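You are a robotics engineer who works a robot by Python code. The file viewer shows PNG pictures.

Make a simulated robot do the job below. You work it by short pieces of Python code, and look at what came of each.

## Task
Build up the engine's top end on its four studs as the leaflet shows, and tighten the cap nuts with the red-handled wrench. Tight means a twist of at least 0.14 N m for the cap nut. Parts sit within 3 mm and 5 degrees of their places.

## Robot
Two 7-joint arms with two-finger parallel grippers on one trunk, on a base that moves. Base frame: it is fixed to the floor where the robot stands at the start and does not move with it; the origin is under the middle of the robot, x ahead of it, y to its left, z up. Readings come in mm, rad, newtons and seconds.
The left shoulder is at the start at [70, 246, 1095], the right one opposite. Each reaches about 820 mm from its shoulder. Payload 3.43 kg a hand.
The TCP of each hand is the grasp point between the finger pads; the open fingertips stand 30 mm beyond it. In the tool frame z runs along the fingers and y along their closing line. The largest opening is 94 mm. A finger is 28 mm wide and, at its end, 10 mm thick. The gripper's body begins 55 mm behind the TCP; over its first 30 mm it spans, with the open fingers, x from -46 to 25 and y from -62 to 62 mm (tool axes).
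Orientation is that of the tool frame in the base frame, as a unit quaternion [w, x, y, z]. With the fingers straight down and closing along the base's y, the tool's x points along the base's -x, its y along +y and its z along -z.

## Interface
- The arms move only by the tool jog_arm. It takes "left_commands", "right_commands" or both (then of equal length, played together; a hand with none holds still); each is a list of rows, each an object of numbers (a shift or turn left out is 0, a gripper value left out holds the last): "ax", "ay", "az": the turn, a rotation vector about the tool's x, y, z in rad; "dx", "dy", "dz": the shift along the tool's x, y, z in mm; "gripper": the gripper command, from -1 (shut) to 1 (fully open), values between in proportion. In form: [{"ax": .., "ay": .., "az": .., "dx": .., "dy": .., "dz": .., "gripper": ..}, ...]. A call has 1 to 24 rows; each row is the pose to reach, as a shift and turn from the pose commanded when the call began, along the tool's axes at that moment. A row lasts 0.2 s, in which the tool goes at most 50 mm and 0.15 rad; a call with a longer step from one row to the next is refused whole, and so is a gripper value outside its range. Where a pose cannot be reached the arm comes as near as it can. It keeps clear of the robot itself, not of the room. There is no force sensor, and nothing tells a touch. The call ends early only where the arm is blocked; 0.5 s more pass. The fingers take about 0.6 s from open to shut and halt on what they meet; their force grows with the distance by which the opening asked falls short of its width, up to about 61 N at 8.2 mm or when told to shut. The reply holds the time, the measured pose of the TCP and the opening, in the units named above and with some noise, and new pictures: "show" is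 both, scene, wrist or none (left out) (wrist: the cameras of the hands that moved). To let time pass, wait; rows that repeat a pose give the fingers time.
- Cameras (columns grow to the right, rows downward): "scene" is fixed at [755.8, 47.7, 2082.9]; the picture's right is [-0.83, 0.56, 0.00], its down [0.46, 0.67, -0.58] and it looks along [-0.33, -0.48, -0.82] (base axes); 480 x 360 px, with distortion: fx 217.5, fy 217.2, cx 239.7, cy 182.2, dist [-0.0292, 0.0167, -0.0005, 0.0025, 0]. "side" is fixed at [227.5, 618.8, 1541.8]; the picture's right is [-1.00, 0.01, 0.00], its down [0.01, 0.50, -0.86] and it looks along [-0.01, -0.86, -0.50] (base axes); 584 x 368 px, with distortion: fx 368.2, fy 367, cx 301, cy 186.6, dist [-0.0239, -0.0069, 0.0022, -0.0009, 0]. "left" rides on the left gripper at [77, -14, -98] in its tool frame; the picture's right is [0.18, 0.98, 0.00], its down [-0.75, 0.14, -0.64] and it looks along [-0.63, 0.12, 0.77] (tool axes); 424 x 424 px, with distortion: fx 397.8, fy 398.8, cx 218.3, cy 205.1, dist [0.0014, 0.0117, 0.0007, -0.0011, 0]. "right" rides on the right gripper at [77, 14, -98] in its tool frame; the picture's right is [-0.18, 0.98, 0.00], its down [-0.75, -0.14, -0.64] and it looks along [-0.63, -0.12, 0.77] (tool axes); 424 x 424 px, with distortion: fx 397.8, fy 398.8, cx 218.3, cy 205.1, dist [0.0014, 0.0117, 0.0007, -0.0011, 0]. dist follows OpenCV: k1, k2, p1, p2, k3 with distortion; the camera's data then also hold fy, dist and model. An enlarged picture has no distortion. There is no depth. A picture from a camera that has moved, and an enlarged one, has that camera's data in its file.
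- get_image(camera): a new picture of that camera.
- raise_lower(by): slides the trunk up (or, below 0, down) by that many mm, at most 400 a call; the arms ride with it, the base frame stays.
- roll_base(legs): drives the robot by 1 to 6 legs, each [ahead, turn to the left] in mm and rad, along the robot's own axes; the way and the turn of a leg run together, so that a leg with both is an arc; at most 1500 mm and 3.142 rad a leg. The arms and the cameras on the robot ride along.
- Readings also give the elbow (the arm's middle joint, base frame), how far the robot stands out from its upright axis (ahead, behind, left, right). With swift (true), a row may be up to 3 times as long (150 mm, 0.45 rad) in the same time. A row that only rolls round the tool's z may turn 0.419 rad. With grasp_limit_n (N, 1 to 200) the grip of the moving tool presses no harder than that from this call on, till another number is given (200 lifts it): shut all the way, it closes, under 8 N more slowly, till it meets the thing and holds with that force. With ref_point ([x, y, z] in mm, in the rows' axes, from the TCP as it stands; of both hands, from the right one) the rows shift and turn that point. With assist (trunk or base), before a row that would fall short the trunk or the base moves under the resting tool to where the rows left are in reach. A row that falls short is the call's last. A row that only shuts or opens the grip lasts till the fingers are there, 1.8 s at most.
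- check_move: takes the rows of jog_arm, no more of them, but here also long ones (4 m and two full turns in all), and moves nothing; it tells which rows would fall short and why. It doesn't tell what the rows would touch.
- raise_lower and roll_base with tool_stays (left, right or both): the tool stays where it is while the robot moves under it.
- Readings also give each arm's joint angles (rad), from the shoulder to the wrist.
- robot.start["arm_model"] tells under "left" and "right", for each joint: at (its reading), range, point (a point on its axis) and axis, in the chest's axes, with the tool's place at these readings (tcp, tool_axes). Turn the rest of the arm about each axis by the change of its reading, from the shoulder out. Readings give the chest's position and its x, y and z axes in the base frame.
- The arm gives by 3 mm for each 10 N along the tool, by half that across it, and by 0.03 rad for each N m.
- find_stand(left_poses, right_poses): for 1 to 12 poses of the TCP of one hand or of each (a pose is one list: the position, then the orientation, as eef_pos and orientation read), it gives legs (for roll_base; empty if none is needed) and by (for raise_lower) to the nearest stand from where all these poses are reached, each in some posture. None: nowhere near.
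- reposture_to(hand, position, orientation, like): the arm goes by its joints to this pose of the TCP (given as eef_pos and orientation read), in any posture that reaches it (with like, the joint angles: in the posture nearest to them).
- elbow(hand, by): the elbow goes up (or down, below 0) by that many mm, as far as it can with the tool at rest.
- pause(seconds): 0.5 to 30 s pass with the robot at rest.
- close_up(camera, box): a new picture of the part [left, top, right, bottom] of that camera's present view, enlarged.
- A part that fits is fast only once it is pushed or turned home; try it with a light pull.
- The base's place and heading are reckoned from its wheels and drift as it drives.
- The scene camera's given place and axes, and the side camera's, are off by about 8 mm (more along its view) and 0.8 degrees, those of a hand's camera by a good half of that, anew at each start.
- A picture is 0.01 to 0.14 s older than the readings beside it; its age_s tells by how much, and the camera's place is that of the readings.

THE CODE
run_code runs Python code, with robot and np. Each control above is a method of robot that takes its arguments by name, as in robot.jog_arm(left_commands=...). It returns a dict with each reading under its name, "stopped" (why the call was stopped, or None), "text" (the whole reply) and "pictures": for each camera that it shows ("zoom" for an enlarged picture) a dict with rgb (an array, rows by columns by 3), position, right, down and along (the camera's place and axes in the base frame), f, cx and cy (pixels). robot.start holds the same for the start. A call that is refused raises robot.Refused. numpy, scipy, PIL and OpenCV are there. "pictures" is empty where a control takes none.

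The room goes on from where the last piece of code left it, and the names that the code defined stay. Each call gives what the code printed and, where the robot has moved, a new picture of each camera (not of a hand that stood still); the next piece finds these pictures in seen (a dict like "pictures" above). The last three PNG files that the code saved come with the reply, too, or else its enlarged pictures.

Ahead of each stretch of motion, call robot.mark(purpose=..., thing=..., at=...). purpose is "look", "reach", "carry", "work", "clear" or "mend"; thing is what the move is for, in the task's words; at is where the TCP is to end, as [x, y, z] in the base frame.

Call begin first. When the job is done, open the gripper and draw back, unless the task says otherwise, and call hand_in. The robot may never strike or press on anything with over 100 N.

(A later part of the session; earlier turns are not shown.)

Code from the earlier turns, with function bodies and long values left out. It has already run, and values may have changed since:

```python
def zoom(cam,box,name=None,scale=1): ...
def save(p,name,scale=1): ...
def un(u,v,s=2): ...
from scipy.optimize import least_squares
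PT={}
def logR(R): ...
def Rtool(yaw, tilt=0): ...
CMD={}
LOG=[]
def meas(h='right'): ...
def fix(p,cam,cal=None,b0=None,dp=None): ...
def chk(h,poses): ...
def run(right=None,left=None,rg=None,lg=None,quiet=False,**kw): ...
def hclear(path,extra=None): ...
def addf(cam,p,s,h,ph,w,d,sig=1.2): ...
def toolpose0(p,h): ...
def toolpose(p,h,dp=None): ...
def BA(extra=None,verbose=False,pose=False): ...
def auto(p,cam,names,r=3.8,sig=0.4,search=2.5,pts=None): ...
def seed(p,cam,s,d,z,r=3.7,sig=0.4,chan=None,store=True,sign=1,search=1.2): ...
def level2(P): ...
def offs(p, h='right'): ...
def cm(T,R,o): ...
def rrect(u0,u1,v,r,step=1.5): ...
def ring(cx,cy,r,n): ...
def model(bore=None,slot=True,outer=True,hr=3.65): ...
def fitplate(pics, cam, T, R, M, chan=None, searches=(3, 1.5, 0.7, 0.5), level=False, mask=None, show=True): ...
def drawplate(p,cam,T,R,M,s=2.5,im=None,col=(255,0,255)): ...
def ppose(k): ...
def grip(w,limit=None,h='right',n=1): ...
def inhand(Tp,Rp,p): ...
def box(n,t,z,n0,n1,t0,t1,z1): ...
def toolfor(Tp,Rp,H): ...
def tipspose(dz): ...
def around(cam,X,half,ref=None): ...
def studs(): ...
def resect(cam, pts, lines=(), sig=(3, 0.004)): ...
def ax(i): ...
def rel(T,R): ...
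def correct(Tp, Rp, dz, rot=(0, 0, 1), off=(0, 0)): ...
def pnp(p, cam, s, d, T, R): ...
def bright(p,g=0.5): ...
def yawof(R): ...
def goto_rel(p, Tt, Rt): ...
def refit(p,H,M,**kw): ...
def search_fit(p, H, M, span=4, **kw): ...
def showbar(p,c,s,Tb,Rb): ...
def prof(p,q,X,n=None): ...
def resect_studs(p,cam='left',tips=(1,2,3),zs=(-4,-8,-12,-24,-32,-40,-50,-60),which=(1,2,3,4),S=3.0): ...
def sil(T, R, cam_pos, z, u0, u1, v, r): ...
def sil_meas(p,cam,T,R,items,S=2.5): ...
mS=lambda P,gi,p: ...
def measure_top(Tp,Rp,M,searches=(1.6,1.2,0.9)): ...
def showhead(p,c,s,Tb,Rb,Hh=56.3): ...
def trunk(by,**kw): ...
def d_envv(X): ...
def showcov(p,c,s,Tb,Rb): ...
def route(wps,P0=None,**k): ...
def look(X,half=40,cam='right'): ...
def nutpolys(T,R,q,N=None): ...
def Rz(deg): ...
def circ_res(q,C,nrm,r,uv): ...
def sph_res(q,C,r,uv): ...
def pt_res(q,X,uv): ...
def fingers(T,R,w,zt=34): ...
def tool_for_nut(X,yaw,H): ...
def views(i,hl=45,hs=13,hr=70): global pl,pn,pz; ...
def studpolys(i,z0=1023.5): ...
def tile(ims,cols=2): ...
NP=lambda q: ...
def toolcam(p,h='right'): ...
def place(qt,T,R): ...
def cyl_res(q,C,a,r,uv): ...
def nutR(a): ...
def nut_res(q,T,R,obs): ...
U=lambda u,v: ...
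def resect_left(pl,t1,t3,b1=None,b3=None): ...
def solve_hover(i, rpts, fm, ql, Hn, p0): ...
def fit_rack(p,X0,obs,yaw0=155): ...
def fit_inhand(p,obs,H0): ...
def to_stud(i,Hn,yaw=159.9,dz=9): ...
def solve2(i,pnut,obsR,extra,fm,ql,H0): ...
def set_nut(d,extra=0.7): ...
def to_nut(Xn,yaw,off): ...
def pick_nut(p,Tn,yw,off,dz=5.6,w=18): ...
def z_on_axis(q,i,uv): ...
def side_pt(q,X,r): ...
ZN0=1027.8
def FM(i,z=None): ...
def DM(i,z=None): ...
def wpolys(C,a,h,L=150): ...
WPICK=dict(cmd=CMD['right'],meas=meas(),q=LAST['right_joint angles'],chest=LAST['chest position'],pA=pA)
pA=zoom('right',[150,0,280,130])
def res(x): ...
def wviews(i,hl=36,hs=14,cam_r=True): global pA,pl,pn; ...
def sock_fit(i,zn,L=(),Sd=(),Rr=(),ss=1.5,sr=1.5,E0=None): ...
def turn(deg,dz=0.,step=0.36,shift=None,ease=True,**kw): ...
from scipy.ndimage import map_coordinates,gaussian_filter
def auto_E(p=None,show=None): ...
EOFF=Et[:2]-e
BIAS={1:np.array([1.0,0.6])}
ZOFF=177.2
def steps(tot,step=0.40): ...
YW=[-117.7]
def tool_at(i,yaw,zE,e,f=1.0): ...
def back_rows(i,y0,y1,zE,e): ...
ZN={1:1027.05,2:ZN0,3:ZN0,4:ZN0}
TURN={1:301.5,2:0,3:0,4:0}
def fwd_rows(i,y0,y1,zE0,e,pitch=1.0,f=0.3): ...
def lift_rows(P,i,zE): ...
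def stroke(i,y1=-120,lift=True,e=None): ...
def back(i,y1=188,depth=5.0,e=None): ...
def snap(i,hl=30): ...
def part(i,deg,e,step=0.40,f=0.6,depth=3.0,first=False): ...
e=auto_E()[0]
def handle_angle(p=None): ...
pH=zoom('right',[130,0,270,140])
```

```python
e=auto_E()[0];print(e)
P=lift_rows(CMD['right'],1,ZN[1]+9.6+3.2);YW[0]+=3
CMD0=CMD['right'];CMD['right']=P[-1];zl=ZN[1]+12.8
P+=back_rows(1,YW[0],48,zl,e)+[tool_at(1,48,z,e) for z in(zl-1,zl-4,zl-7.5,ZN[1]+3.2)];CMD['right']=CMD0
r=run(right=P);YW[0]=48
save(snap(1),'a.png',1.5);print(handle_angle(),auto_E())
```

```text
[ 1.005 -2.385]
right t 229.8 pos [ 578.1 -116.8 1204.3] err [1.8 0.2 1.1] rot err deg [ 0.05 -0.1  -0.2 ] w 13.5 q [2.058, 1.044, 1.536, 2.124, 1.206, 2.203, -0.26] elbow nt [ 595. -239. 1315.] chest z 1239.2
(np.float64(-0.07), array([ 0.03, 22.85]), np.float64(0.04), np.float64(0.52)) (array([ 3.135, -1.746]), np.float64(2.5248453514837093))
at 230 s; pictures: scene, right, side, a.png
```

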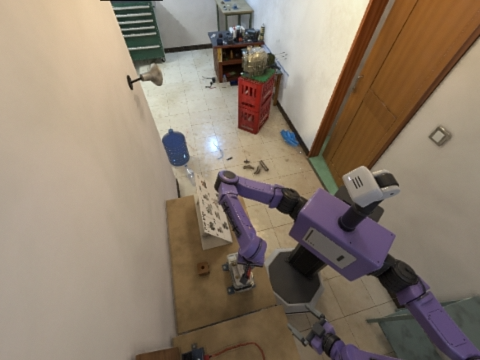

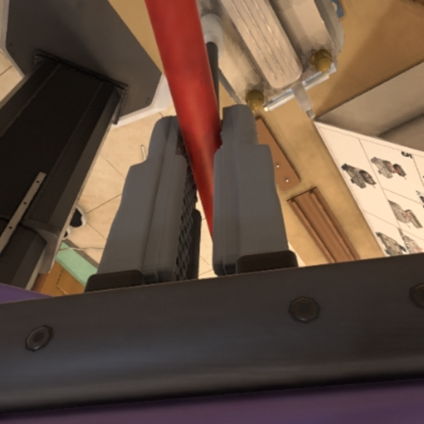

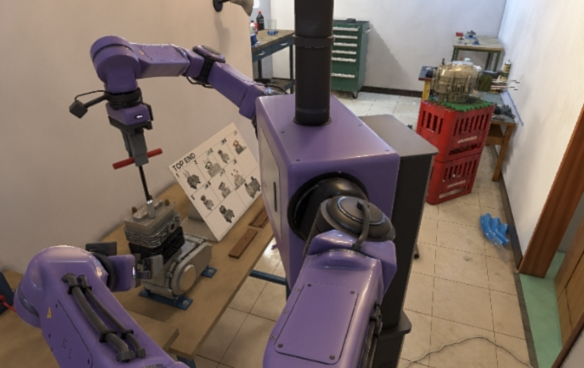

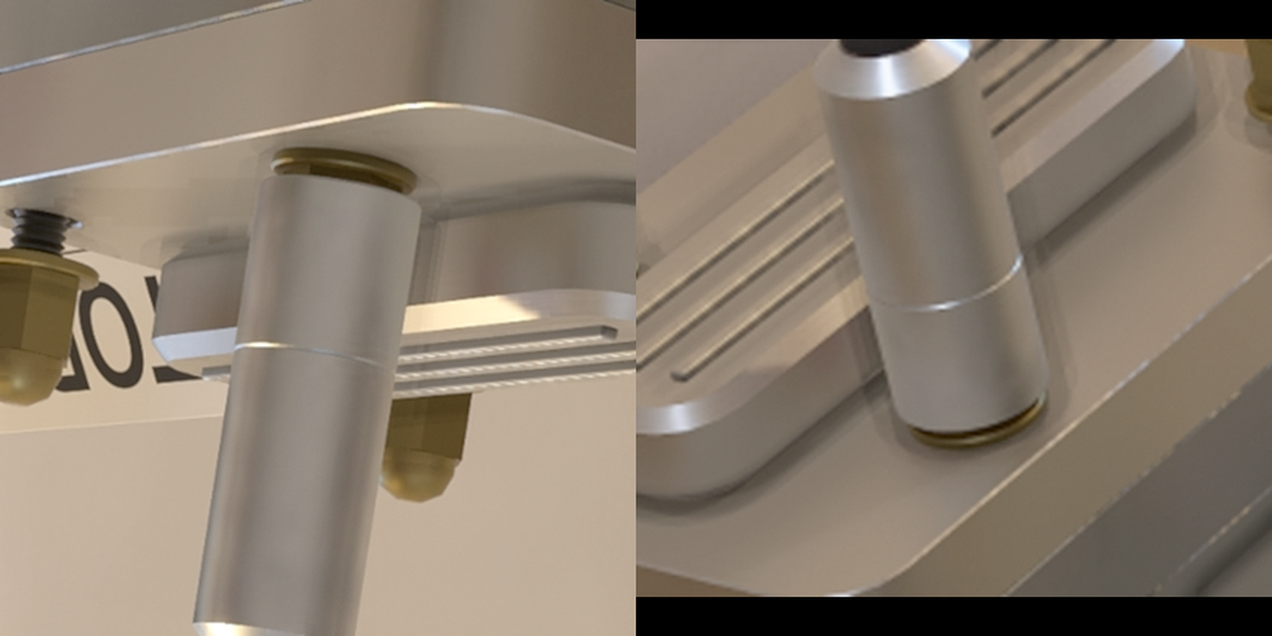

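```python
EOFF=EOFF+[-1.0,0];BIAS[1]=np.array([0.5,0.35]);e=auto_E()[0]
first=True
for k in range(6):
    r=part(1,32 if first else 24,e,first=first,f=0.8);first=False;ha=handle_angle();print(ha)
    if r['right_width']>14.0 or r['stopped'] or ha[0]<-1.2: break
save(snap(1),'a.png',1.5)
```

```text
right t 231.0 pos [ 574.5 -115.3 1203.9] err [0.1 1.  1. ] rot err deg [-0.31 -0.27  0.55] w 13.5 q [2.03, 1.04, 1.569, 2.131, 1.185, 2.225, 0.29] elbow nt [ 599. -239. 1310.] chest z 1239.2
turned 1845.5 yaw cmd 16 lag deg 0.55 w 13.5
(np.float64(-0.41), array([ 0.08, 22.25]), np.float64(0.32), np.float64(0.41))
right t 232.2 pos [ 575.5 -115.  1203.3] err [1.7 0.6 0.4] rot err deg [-0.12 -0.11  0.2 ] w 13.5 q [1.962, 1.038, 1.635, 2.133, 1.143, 2.26, 0.702] elbow nt [ 600. -234. 1309.] chest z 1239.0
turned 1869.5 yaw cmd -8 lag deg 0.2 w 13.5
(np.float64(-0.6), array([ 0.16, 22.11]), np.float64(0.11), np.float64(0.74))
right t 233.3 pos [ 573.9 -113.5 1203.2] err [0.4 1.2 0.4] rot err deg [ 0.05 -0.25  0.57] w 13.5 q [1.932, 1.04, 1.669, 2.136, 1.124, 2.278, 1.11] elbow nt [ 604. -235. 1304.] chest z 1238.9
turned 1893.5 yaw cmd -32 lag deg 0.57 w 13.5
(np.float64(-0.78), array([ 0.21, 22.45]), np.float64(0.25), np.float64(0.47))
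right t 234.5 pos [ 573.7 -113.1 1204.1] err [0.2 0.7 1.3] rot err deg [-0.3   0.16  0.46] w 13.6 q [1.902, 1.03, 1.696, 2.126, 1.1, 2.306, 1.517] elbow nt [ 606. -232. 1302.] chest z 1239.9
turned 1917.5 yaw cmd -56 lag deg 0.46 w 13.6
(np.float64(-0.79), array([ 0.19, 22.3 ]), np.float64(0.25), np.float64(0.6))
right t 236.0 pos [ 575.  -112.8 1203. ] err [1.  0.2 0.3] rot err deg [-0.1   0.24  0.87] w 14.3 q [1.868, 1.023, 1.733, 2.124, 1.075, 2.328, 1.923] elbow nt [ 608. -231. 1296.] chest z 1239.9
turned 1941.5 yaw cmd -80 lag deg 0.87 w 14.3
(np.float64(-3.12), array([ 0.22, 22.25]), np.float64(0.08), np.float64(0.38))
at 236 s; pictures: scene, right, side, a.png
```

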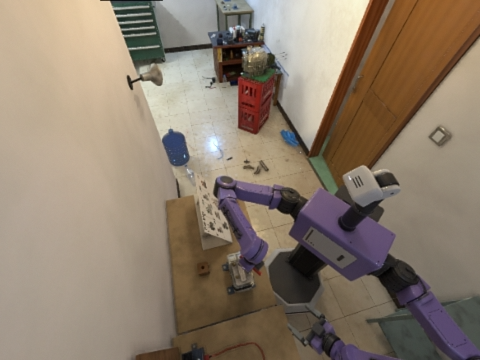

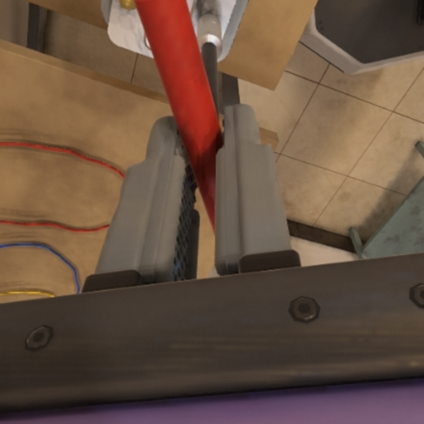

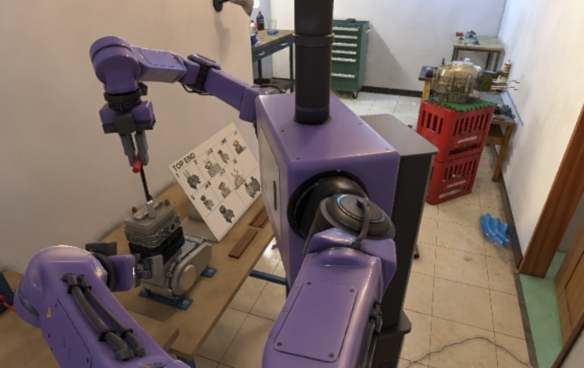

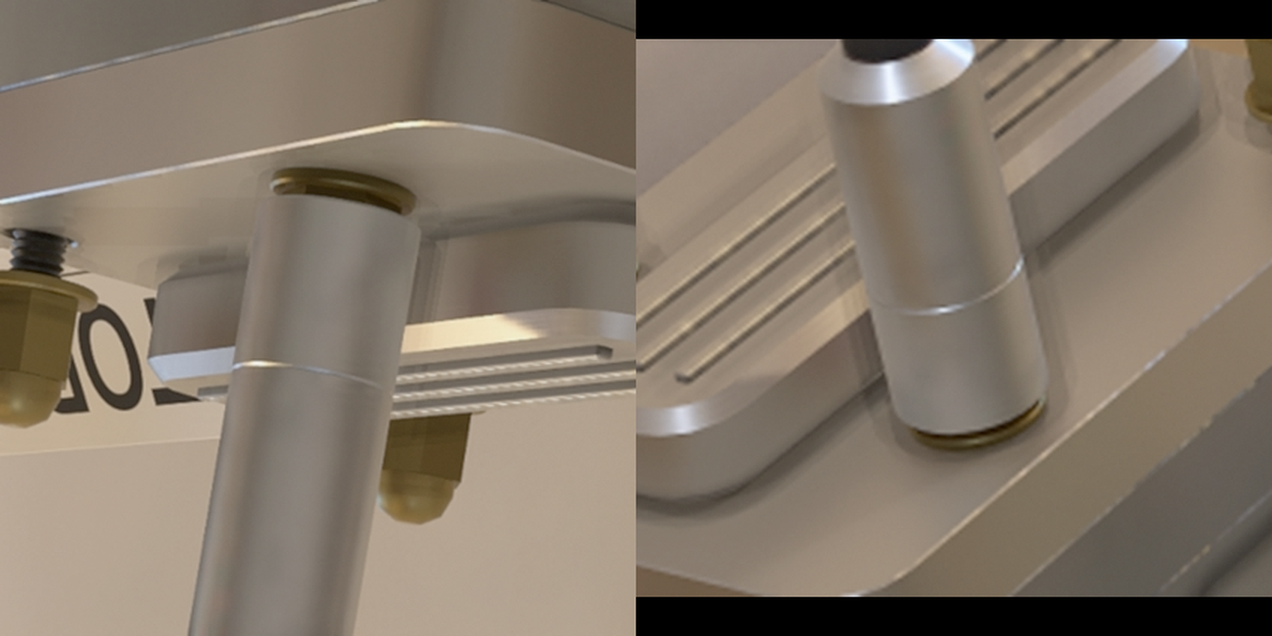

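```python
def off_nut(i,backdeg=9,z=1052):
    T,R=CMD['right'];R1=Rtool(YW[0]+backdeg*0.7);R2=Rtool(YW[0]+backdeg);z1=z+ZOFF
    P=[(T,R1),(T+[0,0,3],R2),(T+[0,0,12],R2),(np.r_[T[:2],z1],R2)]
    r=run(right=P);YW[0]+=backdeg;return r
YEND={1:YW[0]}
robot.mark(purpose='carry',thing='red-handled wrench to the far rear cap nut',at=[float(PT['t4'][0]),float(PT['t4'][1]),1221.0])
r=off_nut(1)
print(auto_E(),handle_angle())
pl=around('left',PT['t4']+[0,0,0],52);save(bright(pl,0.7),'a.png',3)
pn=around('side',(PT['t1']+PT['t4'])/2+[0,0,0],20);save(bright(pn,0.7),'b.png',2)
```

```text
right t 237.3 pos [ 575.  -111.5 1229.6] err [1.  1.5 0.4] rot err deg [-0.28  0.2   0.12] w 13.4 q [1.953, 1.0, 1.712, 2.075, 1.098, 2.381, 1.733] elbow nt [ 607. -224. 1310.] chest z 1239.9
(array([ 2.632, -3.095]), np.float64(2.6024592399653197)) (np.float64(-0.35), array([ 0.17, 22.35]), np.float64(0.03), np.float64(0.46))
at 237 s; pictures: scene, right, side, a.png, b.png
```

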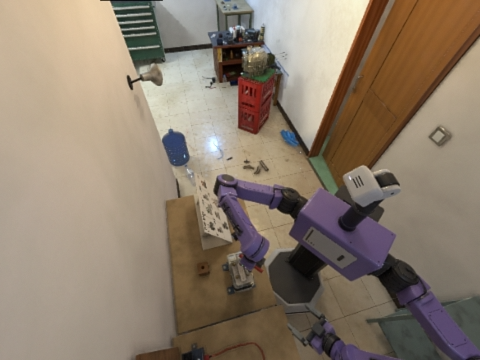

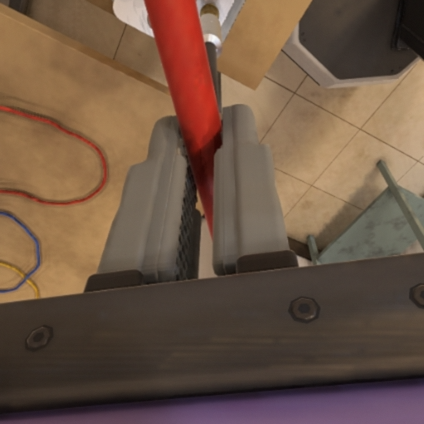

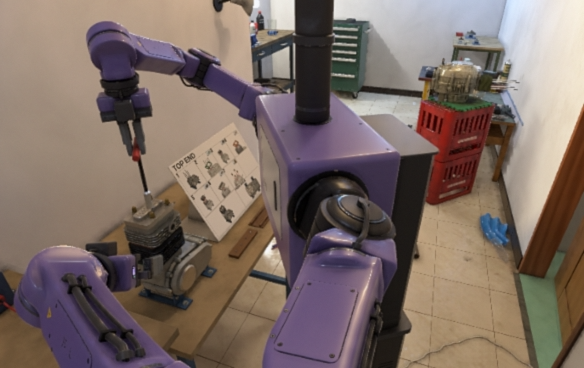

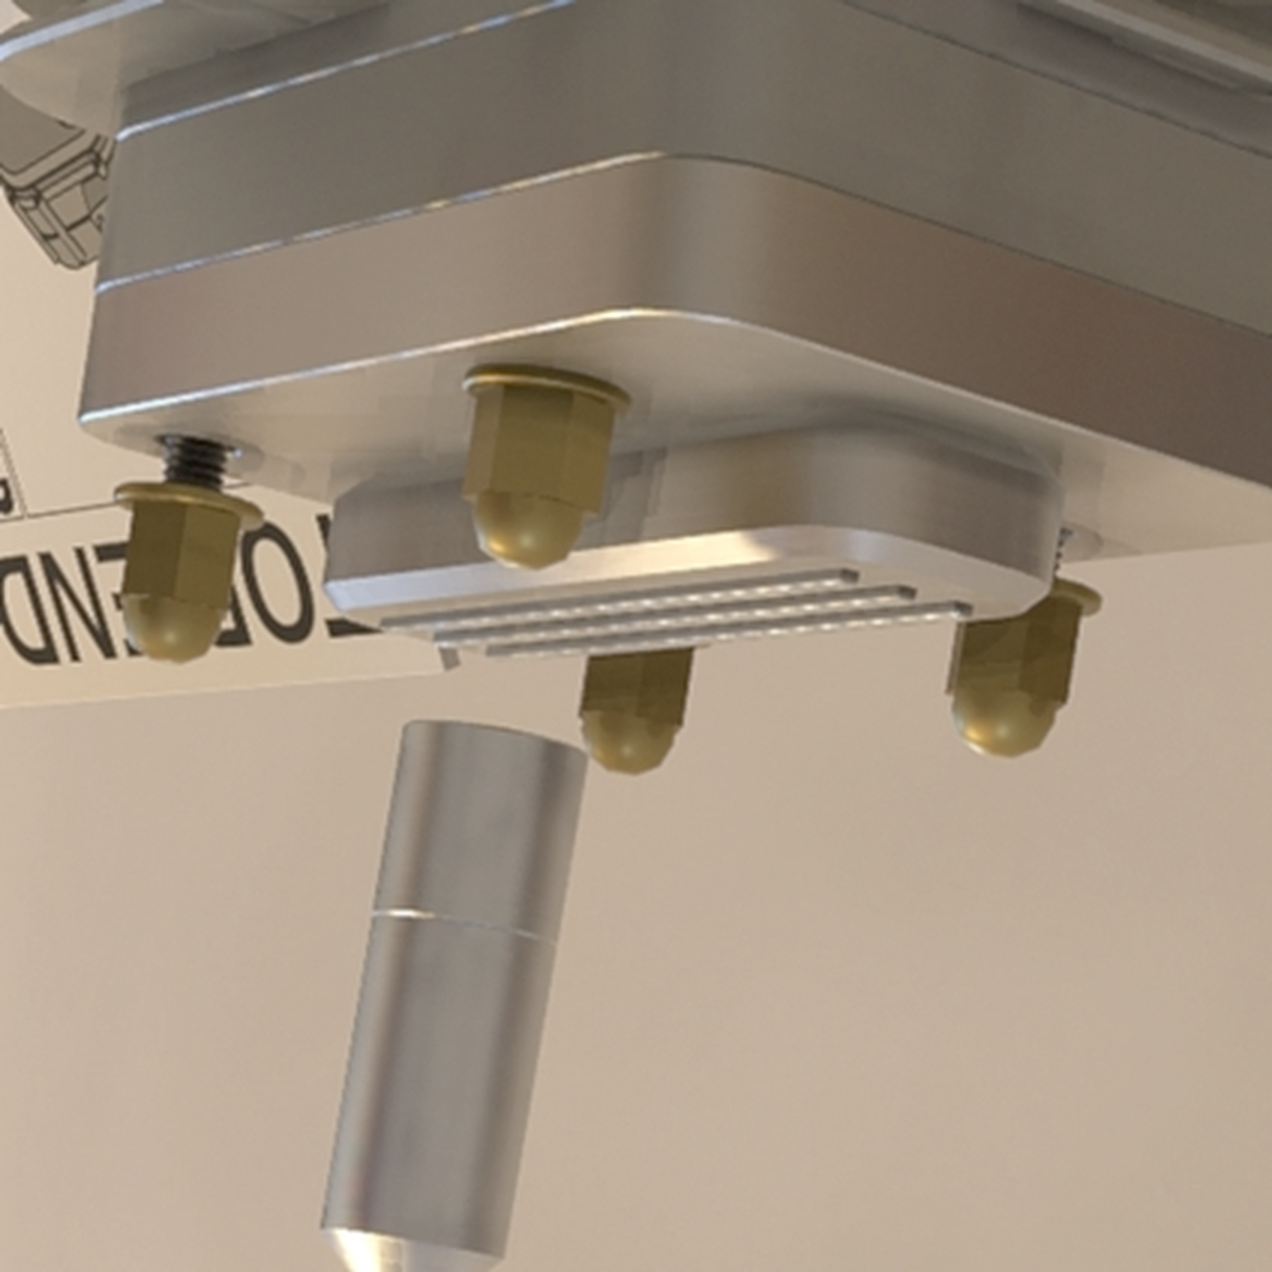

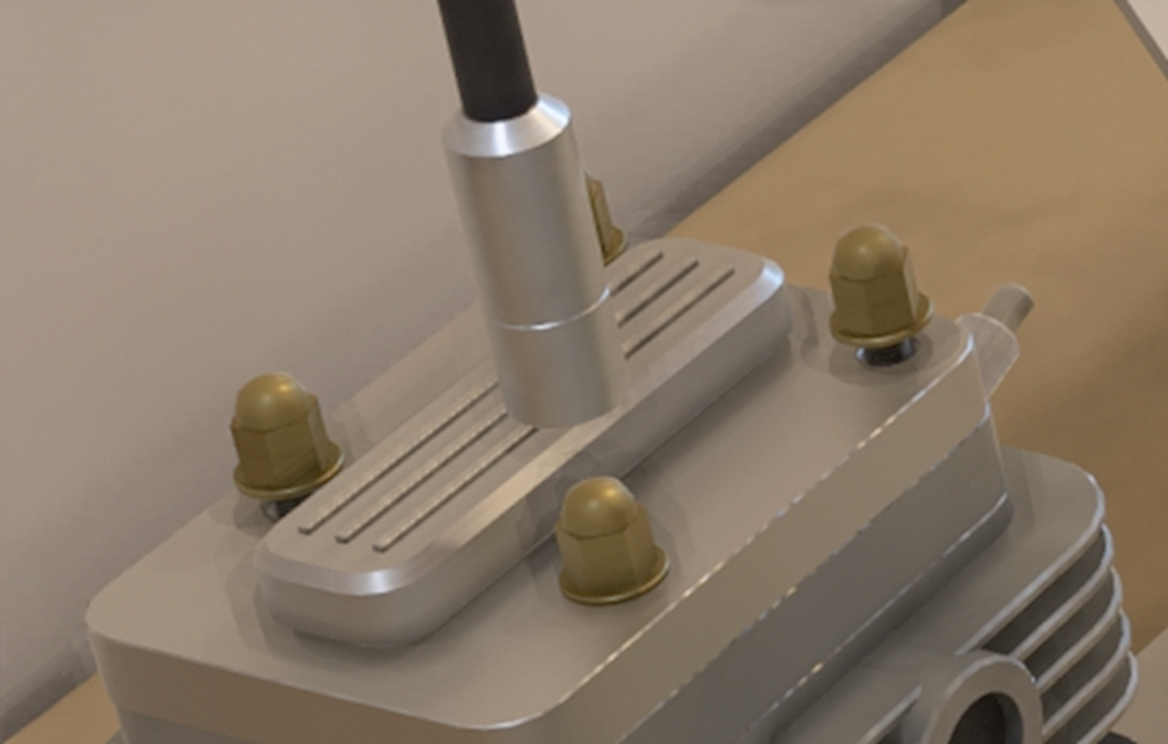

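```python
for i in (2,3,4): BIAS[i]=BIAS[1].copy()
def goto_nut(i,y1,zE=None,e=None):
    e=auto_E()[0] if e is None else e;zE=ZN[i]+15.3+1.5 if zE is None else zE;y0=YW[0]
    tot=np.radians(abs(y1-y0));a=np.degrees(steps(tot))*np.sign(y1-y0) if tot>2.0 else np.linspace(0,y1-y0,8)[1:]
    n=len(a);T0=CMD['right'][0];S0=T0+Rtool(y0)@np.r_[e,0];S1=np.r_[PT['t%d'%i][:2]-BIAS[i],T0[2]];P=[]
    for k,x in enumerate(a):
        u_=min(1,(k+1)/(n-1));u_=u_*u_*(3-2*u_);R=Rtool(y0+x);S_=S0+(S1-S0)*u_
        S_[2]+=(zE+ZOFF-T0[2])*{n-1:1.0,n-2:0.5}.get(k,0)
        P.append((S_-R@np.r_[e,0],R))
    return P
P=goto_nut(4,189.5);print(len(P),chk('right',P))
T,R=P[-1];print(chk('right',P+fwd_rows(4,189.5,-120,1032,np.zeros(2))[1::2]))
```

```text
13 every row is in reach
every row is in reach
at 237 s; pictures: scene, side, 801_zoom.png
```

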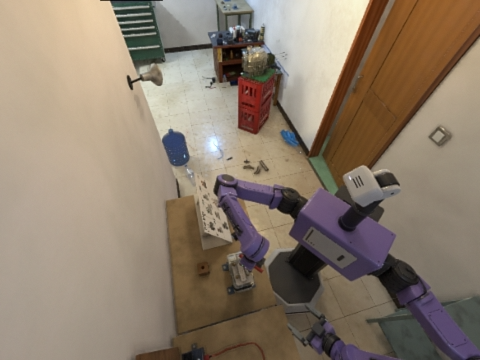

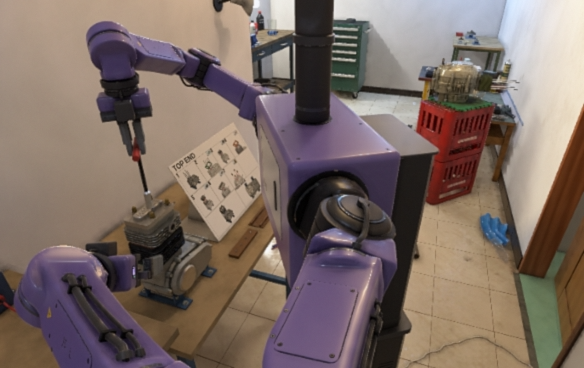

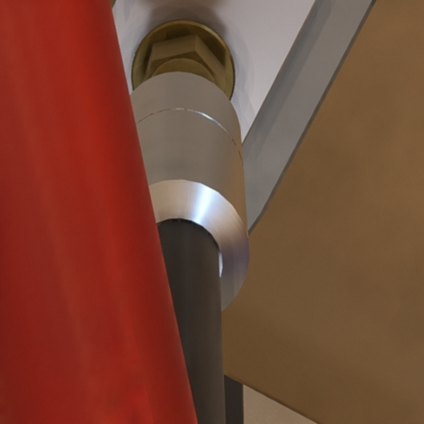

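```python
try:
    r=run(right=P);YW[0]=189.5;wviews(4,45);print(auto_E(pA))
except robot.Refused as ex: print('refused',ex)
```

```text
refused row 1 steps farther than a row can; nothing moved
at 237 s; pictures: scene, side
```

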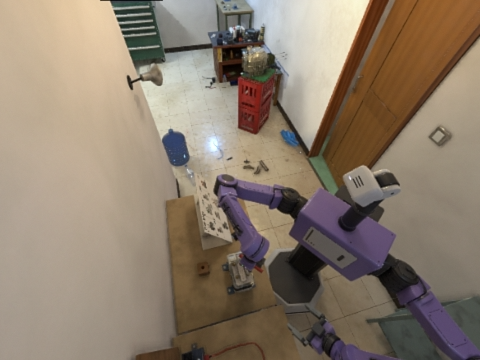

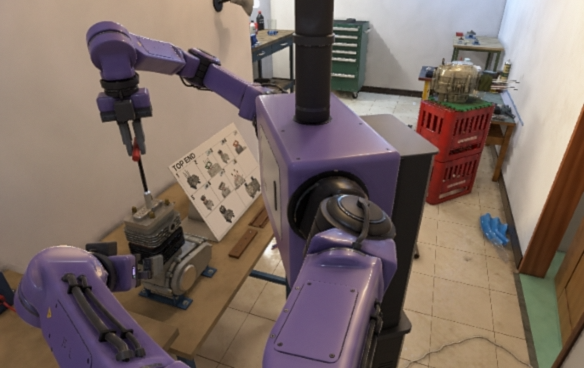

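```python
def goto_nut(i,y1,zE=None,e=None):
    e=auto_E()[0] if e is None else e;zE=ZN[i]+15.3+1.5 if zE is None else zE;y0=YW[0];sg=np.sign(y1-y0);tot=np.radians(abs(y1-y0))
    T0=CMD['right'][0];T1,R1=tool_at(i,y1,zE,e);Tm=np.r_[T1[:2],T0[2]];fr=[0.12,0.5,0.88,1.0];P=[]
    a0=min(0.14,tot/6)
    for k,f in enumerate(fr): P.append((T0+(Tm-T0)*f,Rtool(y0+sg*np.degrees(a0*(k+1)))))
    rem=tot-6*a0
    if rem>1e-3:
        n=int(np.ceil(rem/0.40))
        for k in range(n): P.append((Tm,Rtool(y0+sg*np.degrees(4*a0+rem*(k+1)/n))))
    P+=[((Tm+T1)/2,Rtool(y1-sg*np.degrees(a0))),(T1,R1)]
    return P
P=goto_nut(4,189.5);print(len(P))
try:
    r=run(right=P);YW[0]=189.5;wviews(4,45);print(auto_E(pA))
except robot.Refused as ex: print('refused',ex)
```

```text
16
right t 241.1 pos [ 608.6 -183.5 1221.2] err [ 1.9  0.  -0.6] rot err deg [-0.01  0.11  0.02] w 13.4 q [2.379, 1.175, 1.203, 2.051, 1.225, 2.218, -2.995] elbow nt [ 567. -284. 1334.] chest z 1240.4
(array([ 2.632, -2.882]), np.float64(1.8432783610314638))
at 241 s; pictures: scene, right, side, a.png, b.png, c.png
```

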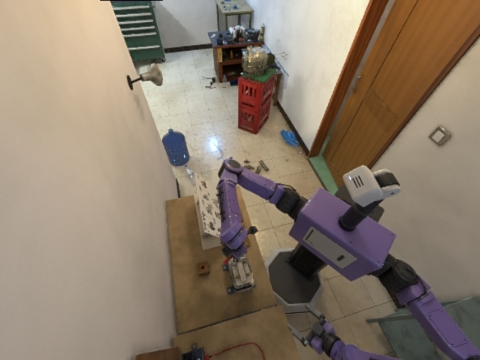

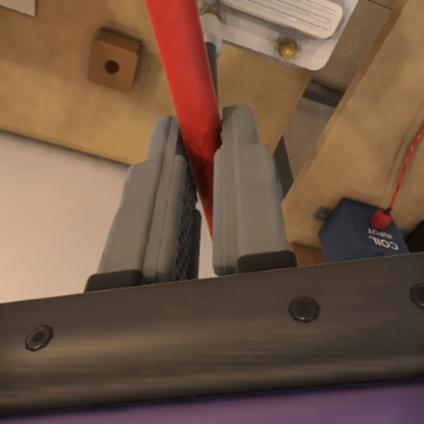

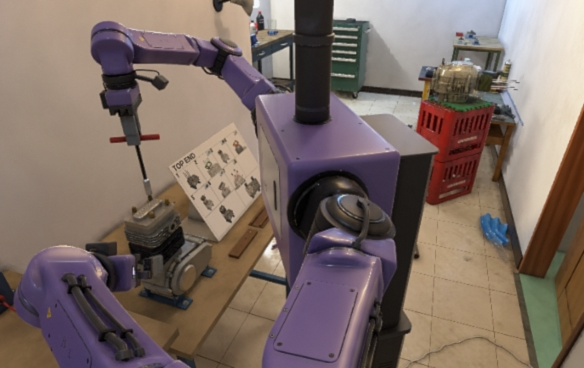

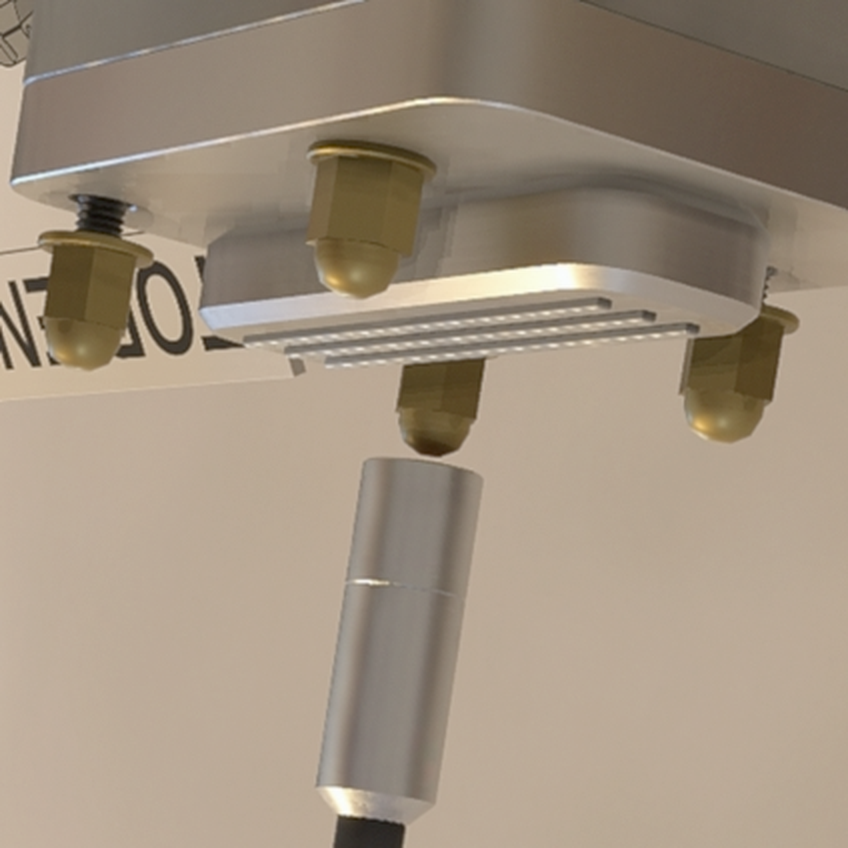

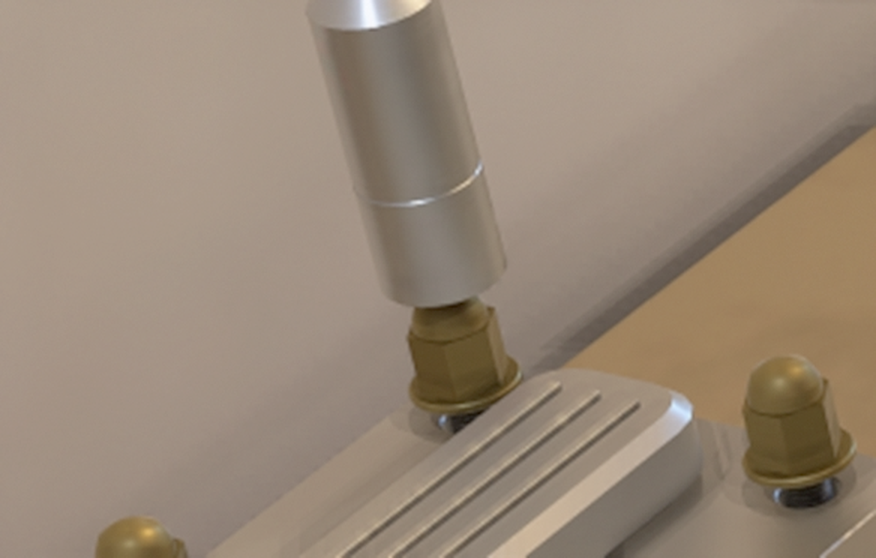

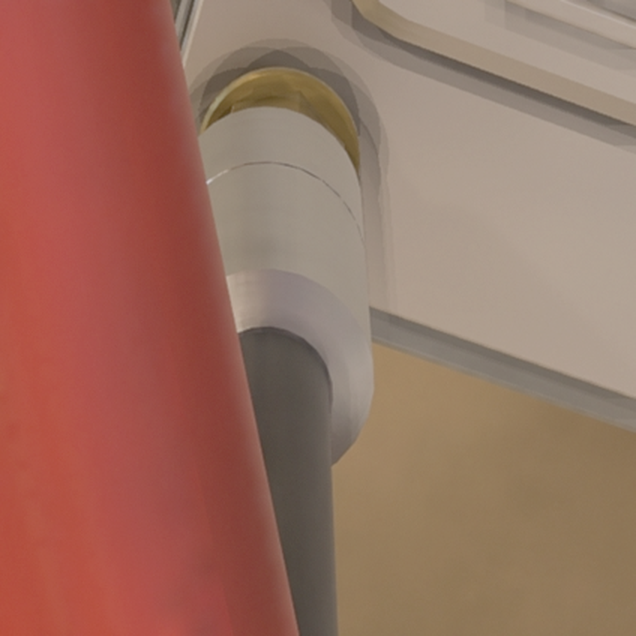

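```python
resect('left',[(pl,FM(3),*un(96,247),0.5),(pl,DM(2),*un(724,403),0.5),(pl,DM(4),*un(434,420.5),0.5)],[],sig=(2.5,0.002));ql=fix(pl,'left')
E,Et,T,R=sock_fit(4,ZN0,L=[('e',(423.5,469.5)),('sh',(376.5,794.5))],Sd=[('c',p) for p in[(384,287),(505,262),(308,15),(442,2)]]+[('e',(432,307))],Rr=[('f',p) for p in[(283,67),(205,118),(359,150)]]+[('e',(268,107)),('c',(362,205)),('c',(373,370))])
```

```text
resect left [-1.05  2.13 -1.45] [ 0.    0.02 -0.01] res [-0.2  0.   0.1 -0.2  0.1  0.2]
[ 0.7  0.1  0.1  0.5  0.1 -0.4 -2.6 -3.1 -1.2 -0.6 -1.4  0.2  0.2 -0.5 -0.1  0.5  0.1  0.5 -1.1  0.   0.1 -0.5 -0.6  0.1  0.3 -0.5  0. ]
E-stud xy [-0.18 -0.97] z 1044.72 axis deg [0.46 1.16] dp [-0.73 -0.86  0.12] E in tool [  3.21  -3.3  177.52] T-cmd [ 0.28 -0.61  0.45]
at 241 s; pictures: none, as the robot has not moved
```

```python
BIAS[4]=np.array([0.35,-0.45])
def limit(P,mx=1.35):
    out=[];T0,R0_=CMD['right']
    for T,R in P:
        if np.linalg.norm(logR(R@R0_.T))>0.148:
            d=T-T0;n=np.linalg.norm(d)
            if n>mx: T=T0+d*mx/n
        out.append((T,R));T0,R0_=T,R
    return out
_run0=run
def runl(P,**k): return _run0(right=limit(P),**k)
def back(i,y1=188,depth=5.0,e=None):
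    e=auto_E()[0] if e is None else e;zl=ZN[i]+9.6+3.2
    path=back_rows(i,YW[0],y1,zl,e)+[tool_at(i,y1,z,e) for z in(zl-1.0,zl-4,ZN[i]+depth)]
    r=runl(path);YW[0]=y1;return r
def stroke(i,y1=-120,lift=True,e=None,f=0.3):
    e=auto_E()[0] if e is None else e;y0=YW[0]
    path=fwd_rows(i,y0,y1,ZN[i]+3.8,e,f=f);dn=(y0-y1-8);zn=ZN[i]-dn/360
    if lift: path+=lift_rows(path[-1],i,zn+9.6+3.2)
    r=runl(path);YW[0]=y1+(3 if lift else 0);ZN[i]=zn;TURN[i]+=dn;print('turned',TURN[i],'zn',round(zn,2),'e',e.round(1));return r
def engage(i,depth=5.0,e=None):
    e=auto_E()[0] if e is None else e;z0=CMD['right'][0][2]-ZOFF;zh=ZN[i]+9.6
    return runl([tool_at(i,YW[0],z,e) for z in(z0-1.5,zh+2.5,zh-1,ZN[i]+depth)])
robot.mark(purpose='work',thing='cap nut on the far rear stud, with the red-handled wrench',at=[float(PT['t4'][0]),float(PT['t4'][1]),1205.0])
r=engage(4)
save(snap(4),'a.png',1.5);print(auto_E(),handle_angle())
```

```text
right t 242.5 pos [ 606.8 -183.7 1209.2] err [-0.1 -0.8 -0.8] rot err deg [ 0.1   0.12 -0.1 ] w 13.4 q [2.356, 1.187, 1.197, 2.072, 1.225, 2.182, -2.967] elbow nt [ 567. -290. 1326.] chest z 1240.3
(array([ 2.845, -3.166]), np.float64(1.8281713172405967)) (np.float64(-0.15), array([-0.  , 22.91]), np.float64(0.12), np.float64(0.38))
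at 243 s; pictures: scene, right, side, a.png
```

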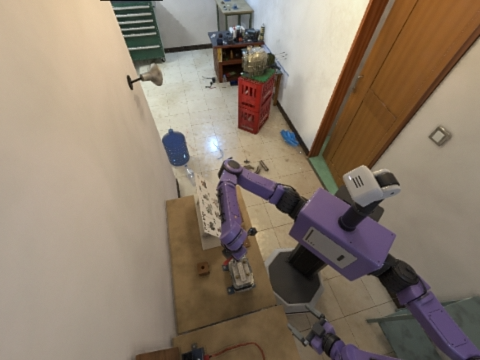

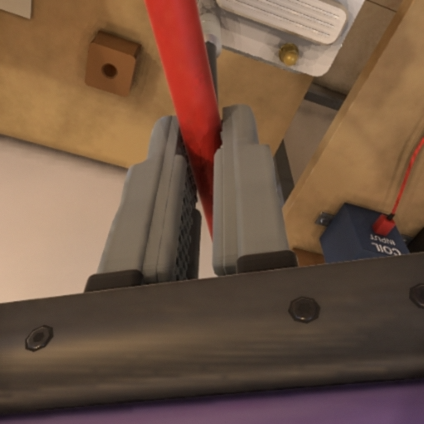

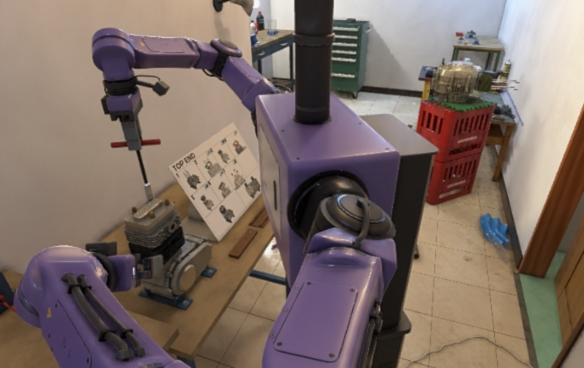

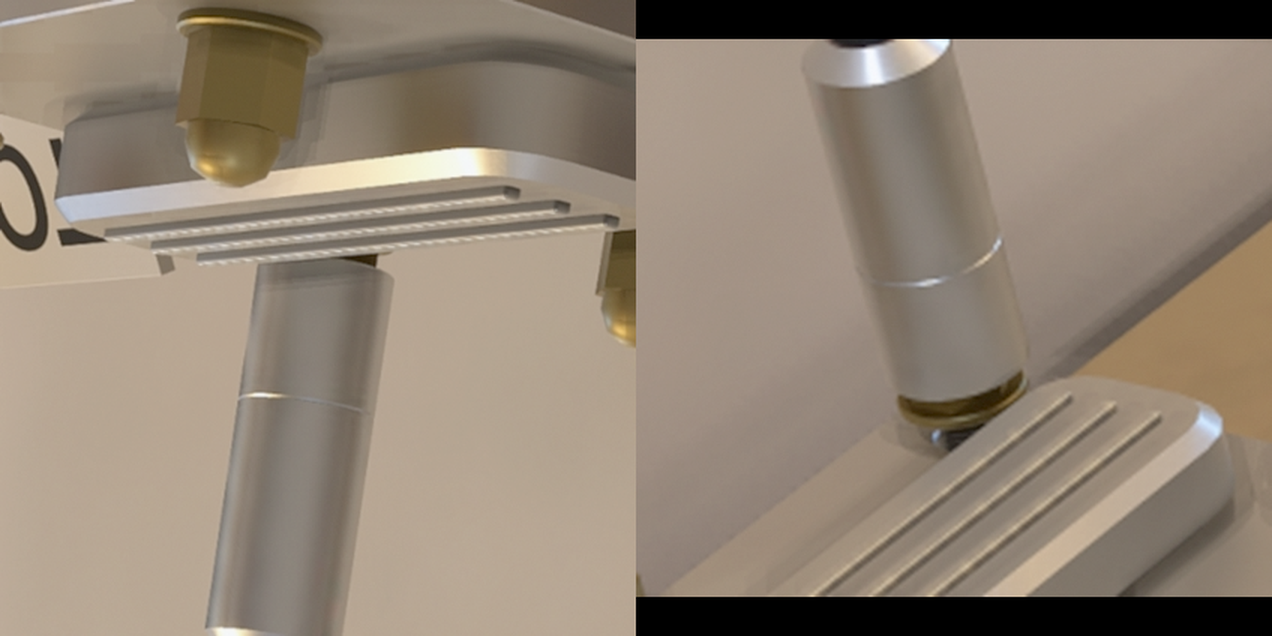

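```python
def ok(r): assert r['right_width']<14.2 and not r['stopped'],(r['right_width'],r['stopped'])
r=stroke(4,-135,f=0.2);s1=snap(4);ok(r)
r=back(4,173);s2=snap(4);ok(r);print(auto_E())
save(tile([s1,s2],1),'a.png',1.3)
```

```text
right t 246.9 pos [ 606.1 -185.4 1217. ] err [ 1.3 -0.   0.1] rot err deg [-0.24  0.27  0.16] w 13.4 q [1.974, 1.208, 1.644, 2.061, 0.99, 2.436, 2.519] elbow nt [ 583. -279. 1289.] chest z 1238.4
turned 316.5 zn 1026.92 e [ 2.8 -3.2]
right t 251.1 pos [ 607.1 -184.2 1209.9] err [1.3 0.7 0.8] rot err deg [-0.11  0.01  0.  ] w 13.4 q [2.363, 1.187, 1.194, 2.07, 1.223, 2.192, -2.688] elbow nt [ 570. -283. 1325.] chest z 1238.0
(array([ 0.573, -1.888]), np.float64(1.9256973942303197))
at 251 s; pictures: scene, right, side, a.png
```

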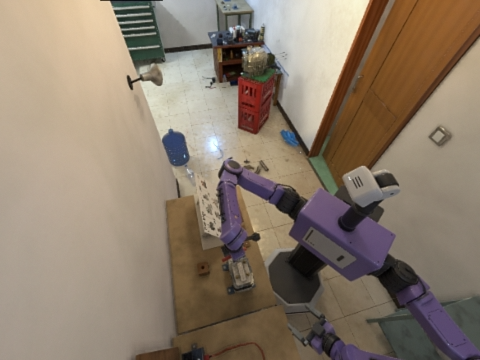

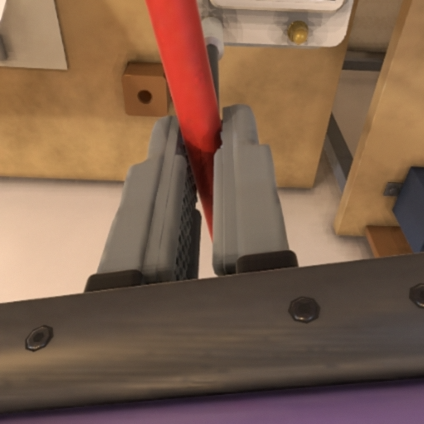

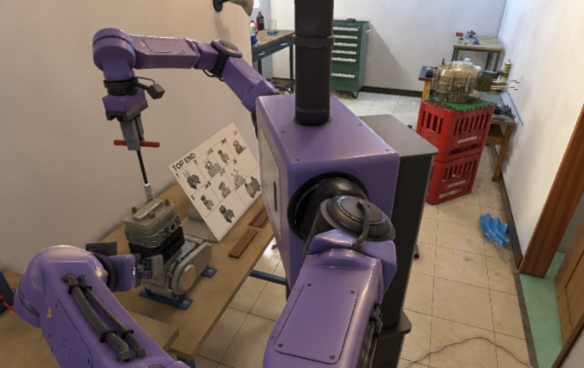

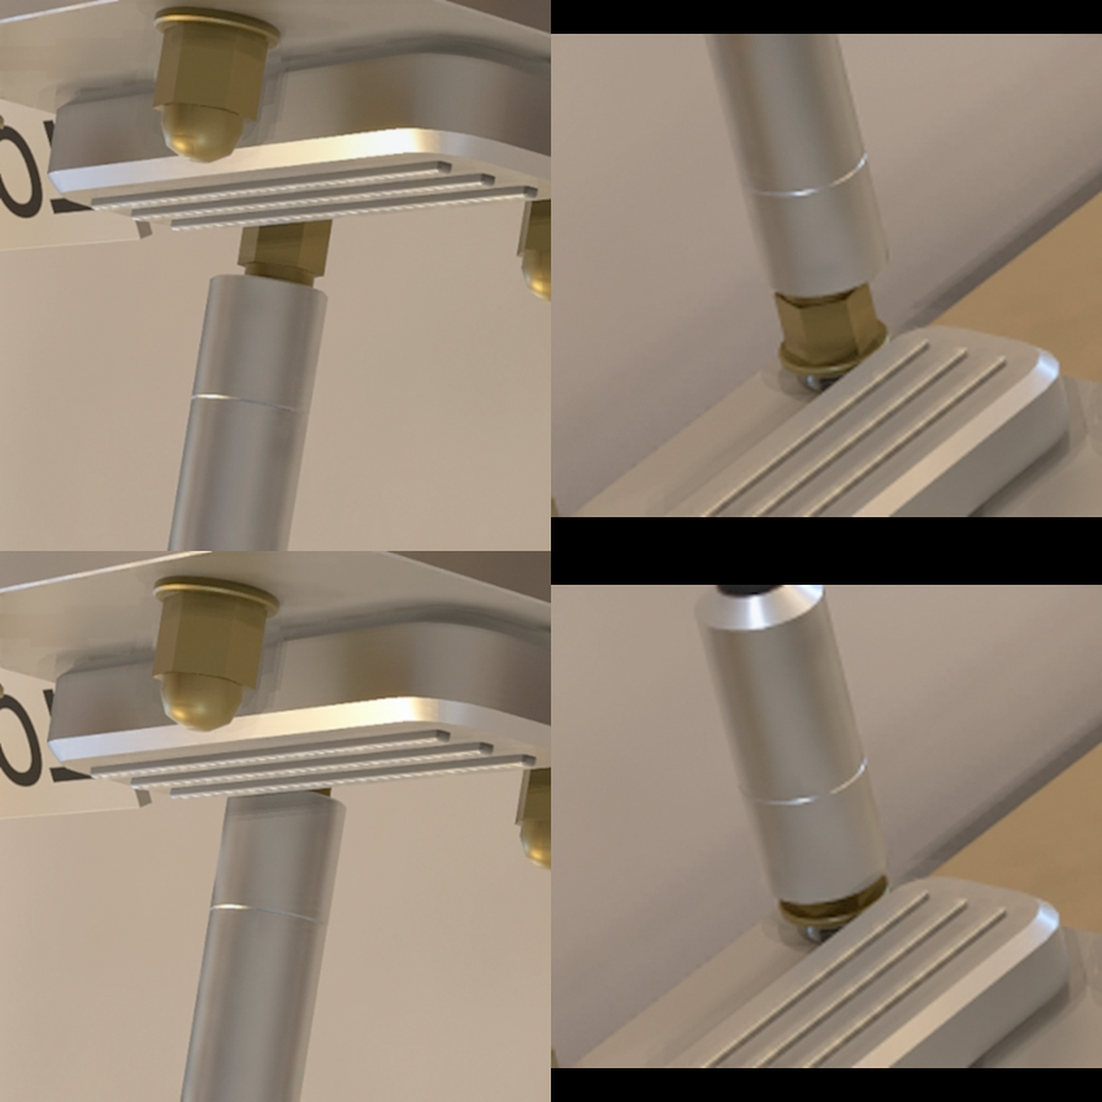

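```python
def cycles(i,n,ya,yb):
    SN=[]
    try:
        for k in range(n):
            r=stroke(i,yb);SN.append(snap(i)[:,424:]);ok(r)
            r=back(i,ya,depth=4.5);SN.append(snap(i)[:,424:]);ok(r)
            dz=r['right_eef_pos'][2]-CMD['right'][0][2];assert dz<2.8,('not on the hex?',dz)
    finally:
        save(tile(SN,4),'a.png',1)
cycles(4,4,173,-135);print(auto_E(),handle_angle())
pn=around('side',PT['t4']+[0,0,0],8);save(bright(pn,0.7),'b.png',1.5)
```

```text
right t 255.1 pos [ 604.8 -185.2 1216.9] err [0.3 0.5 0.8] rot err deg [-0.19  0.42  0.16] w 13.4 q [2.03, 1.203, 1.59, 2.058, 1.018, 2.419, 2.531] elbow nt [ 581. -278. 1294.] chest z 1235.9
turned 616.5 zn 1026.09 e [ 0.6 -1.9]
right t 259.4 pos [ 606.3 -184.1 1207.6] err [ 0.9  0.6 -0.2] rot err deg [-0.24 -0.1   0.12] w 13.4 q [2.368, 1.192, 1.18, 2.08, 1.225, 2.18, -2.681] elbow nt [ 565. -285. 1326.] chest z 1239.4
right t 263.3 pos [ 606.  -184.2 1216.4] err [1.4 1.6 1.1] rot err deg [-0.4   0.33  0.16] w 13.4 q [2.002, 1.208, 1.607, 2.066, 1.009, 2.412, 2.536] elbow nt [ 582. -281. 1295.] chest z 1239.0
turned 916.5 zn 1025.25 e [ 0.3 -1.4]
right t 267.2 pos [ 607.4 -184.6 1206.9] err [ 2.2  0.4 -0.1] rot err deg [-0.12 -0.11 -0.22] w 13.4 q [2.367, 1.194, 1.183, 2.084, 1.225, 2.178, -2.67] elbow nt [ 567. -289. 1326.] chest z 1239.5
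right t 271.1 pos [ 604.2 -185.9 1214.5] err [-0.4 -0.1  0.1] rot err deg [-0.09  0.21 -0.1 ] w 13.4 q [2.047, 1.211, 1.557, 2.068, 1.042, 2.381, 2.557] elbow nt [ 581. -280. 1296.] chest z 1236.6
turned 1216.5 zn 1024.42 e [ 0.3 -1.5]
right t 275.1 pos [ 605.5 -183.  1205.8] err [ 0.4  1.5 -0.3] rot err deg [-0.35 -0.09 -0.22] w 13.4 q [2.384, 1.183, 1.161, 2.084, 1.234, 2.168, -2.662] elbow nt [ 565. -290. 1328.] chest z 1239.7
right t 278.9 pos [ 604.2 -184.5 1213.2] err [-0.4  1.3 -0.4] rot err deg [0.06 0.15 0.16] w 13.4 q [2.018, 1.218, 1.583, 2.075, 1.03, 2.382, 2.555] elbow nt [ 578. -282. 1295.] chest z 1239.9
turned 1516.5 zn 1023.59 e [ 0.3 -1.4]
right t 283.1 pos [ 605.9 -185.3 1205.5] err [ 0.2 -0.2  0.2] rot err deg [-0.12 -0.11 -0.34] w 13.4 q [2.423, 1.187, 1.122, 2.084, 1.253, 2.152, -2.663] elbow nt [ 566. -287. 1328.] chest z 1237.4
(array([ 1.212, -1.178]), np.float64(1.8764420605632344)) (np.float64(-0.17), array([ 0.12, 22.6 ]), np.float64(1.47), np.float64(0.56))
at 283 s; pictures: scene, right, side, a.png, b.png
```

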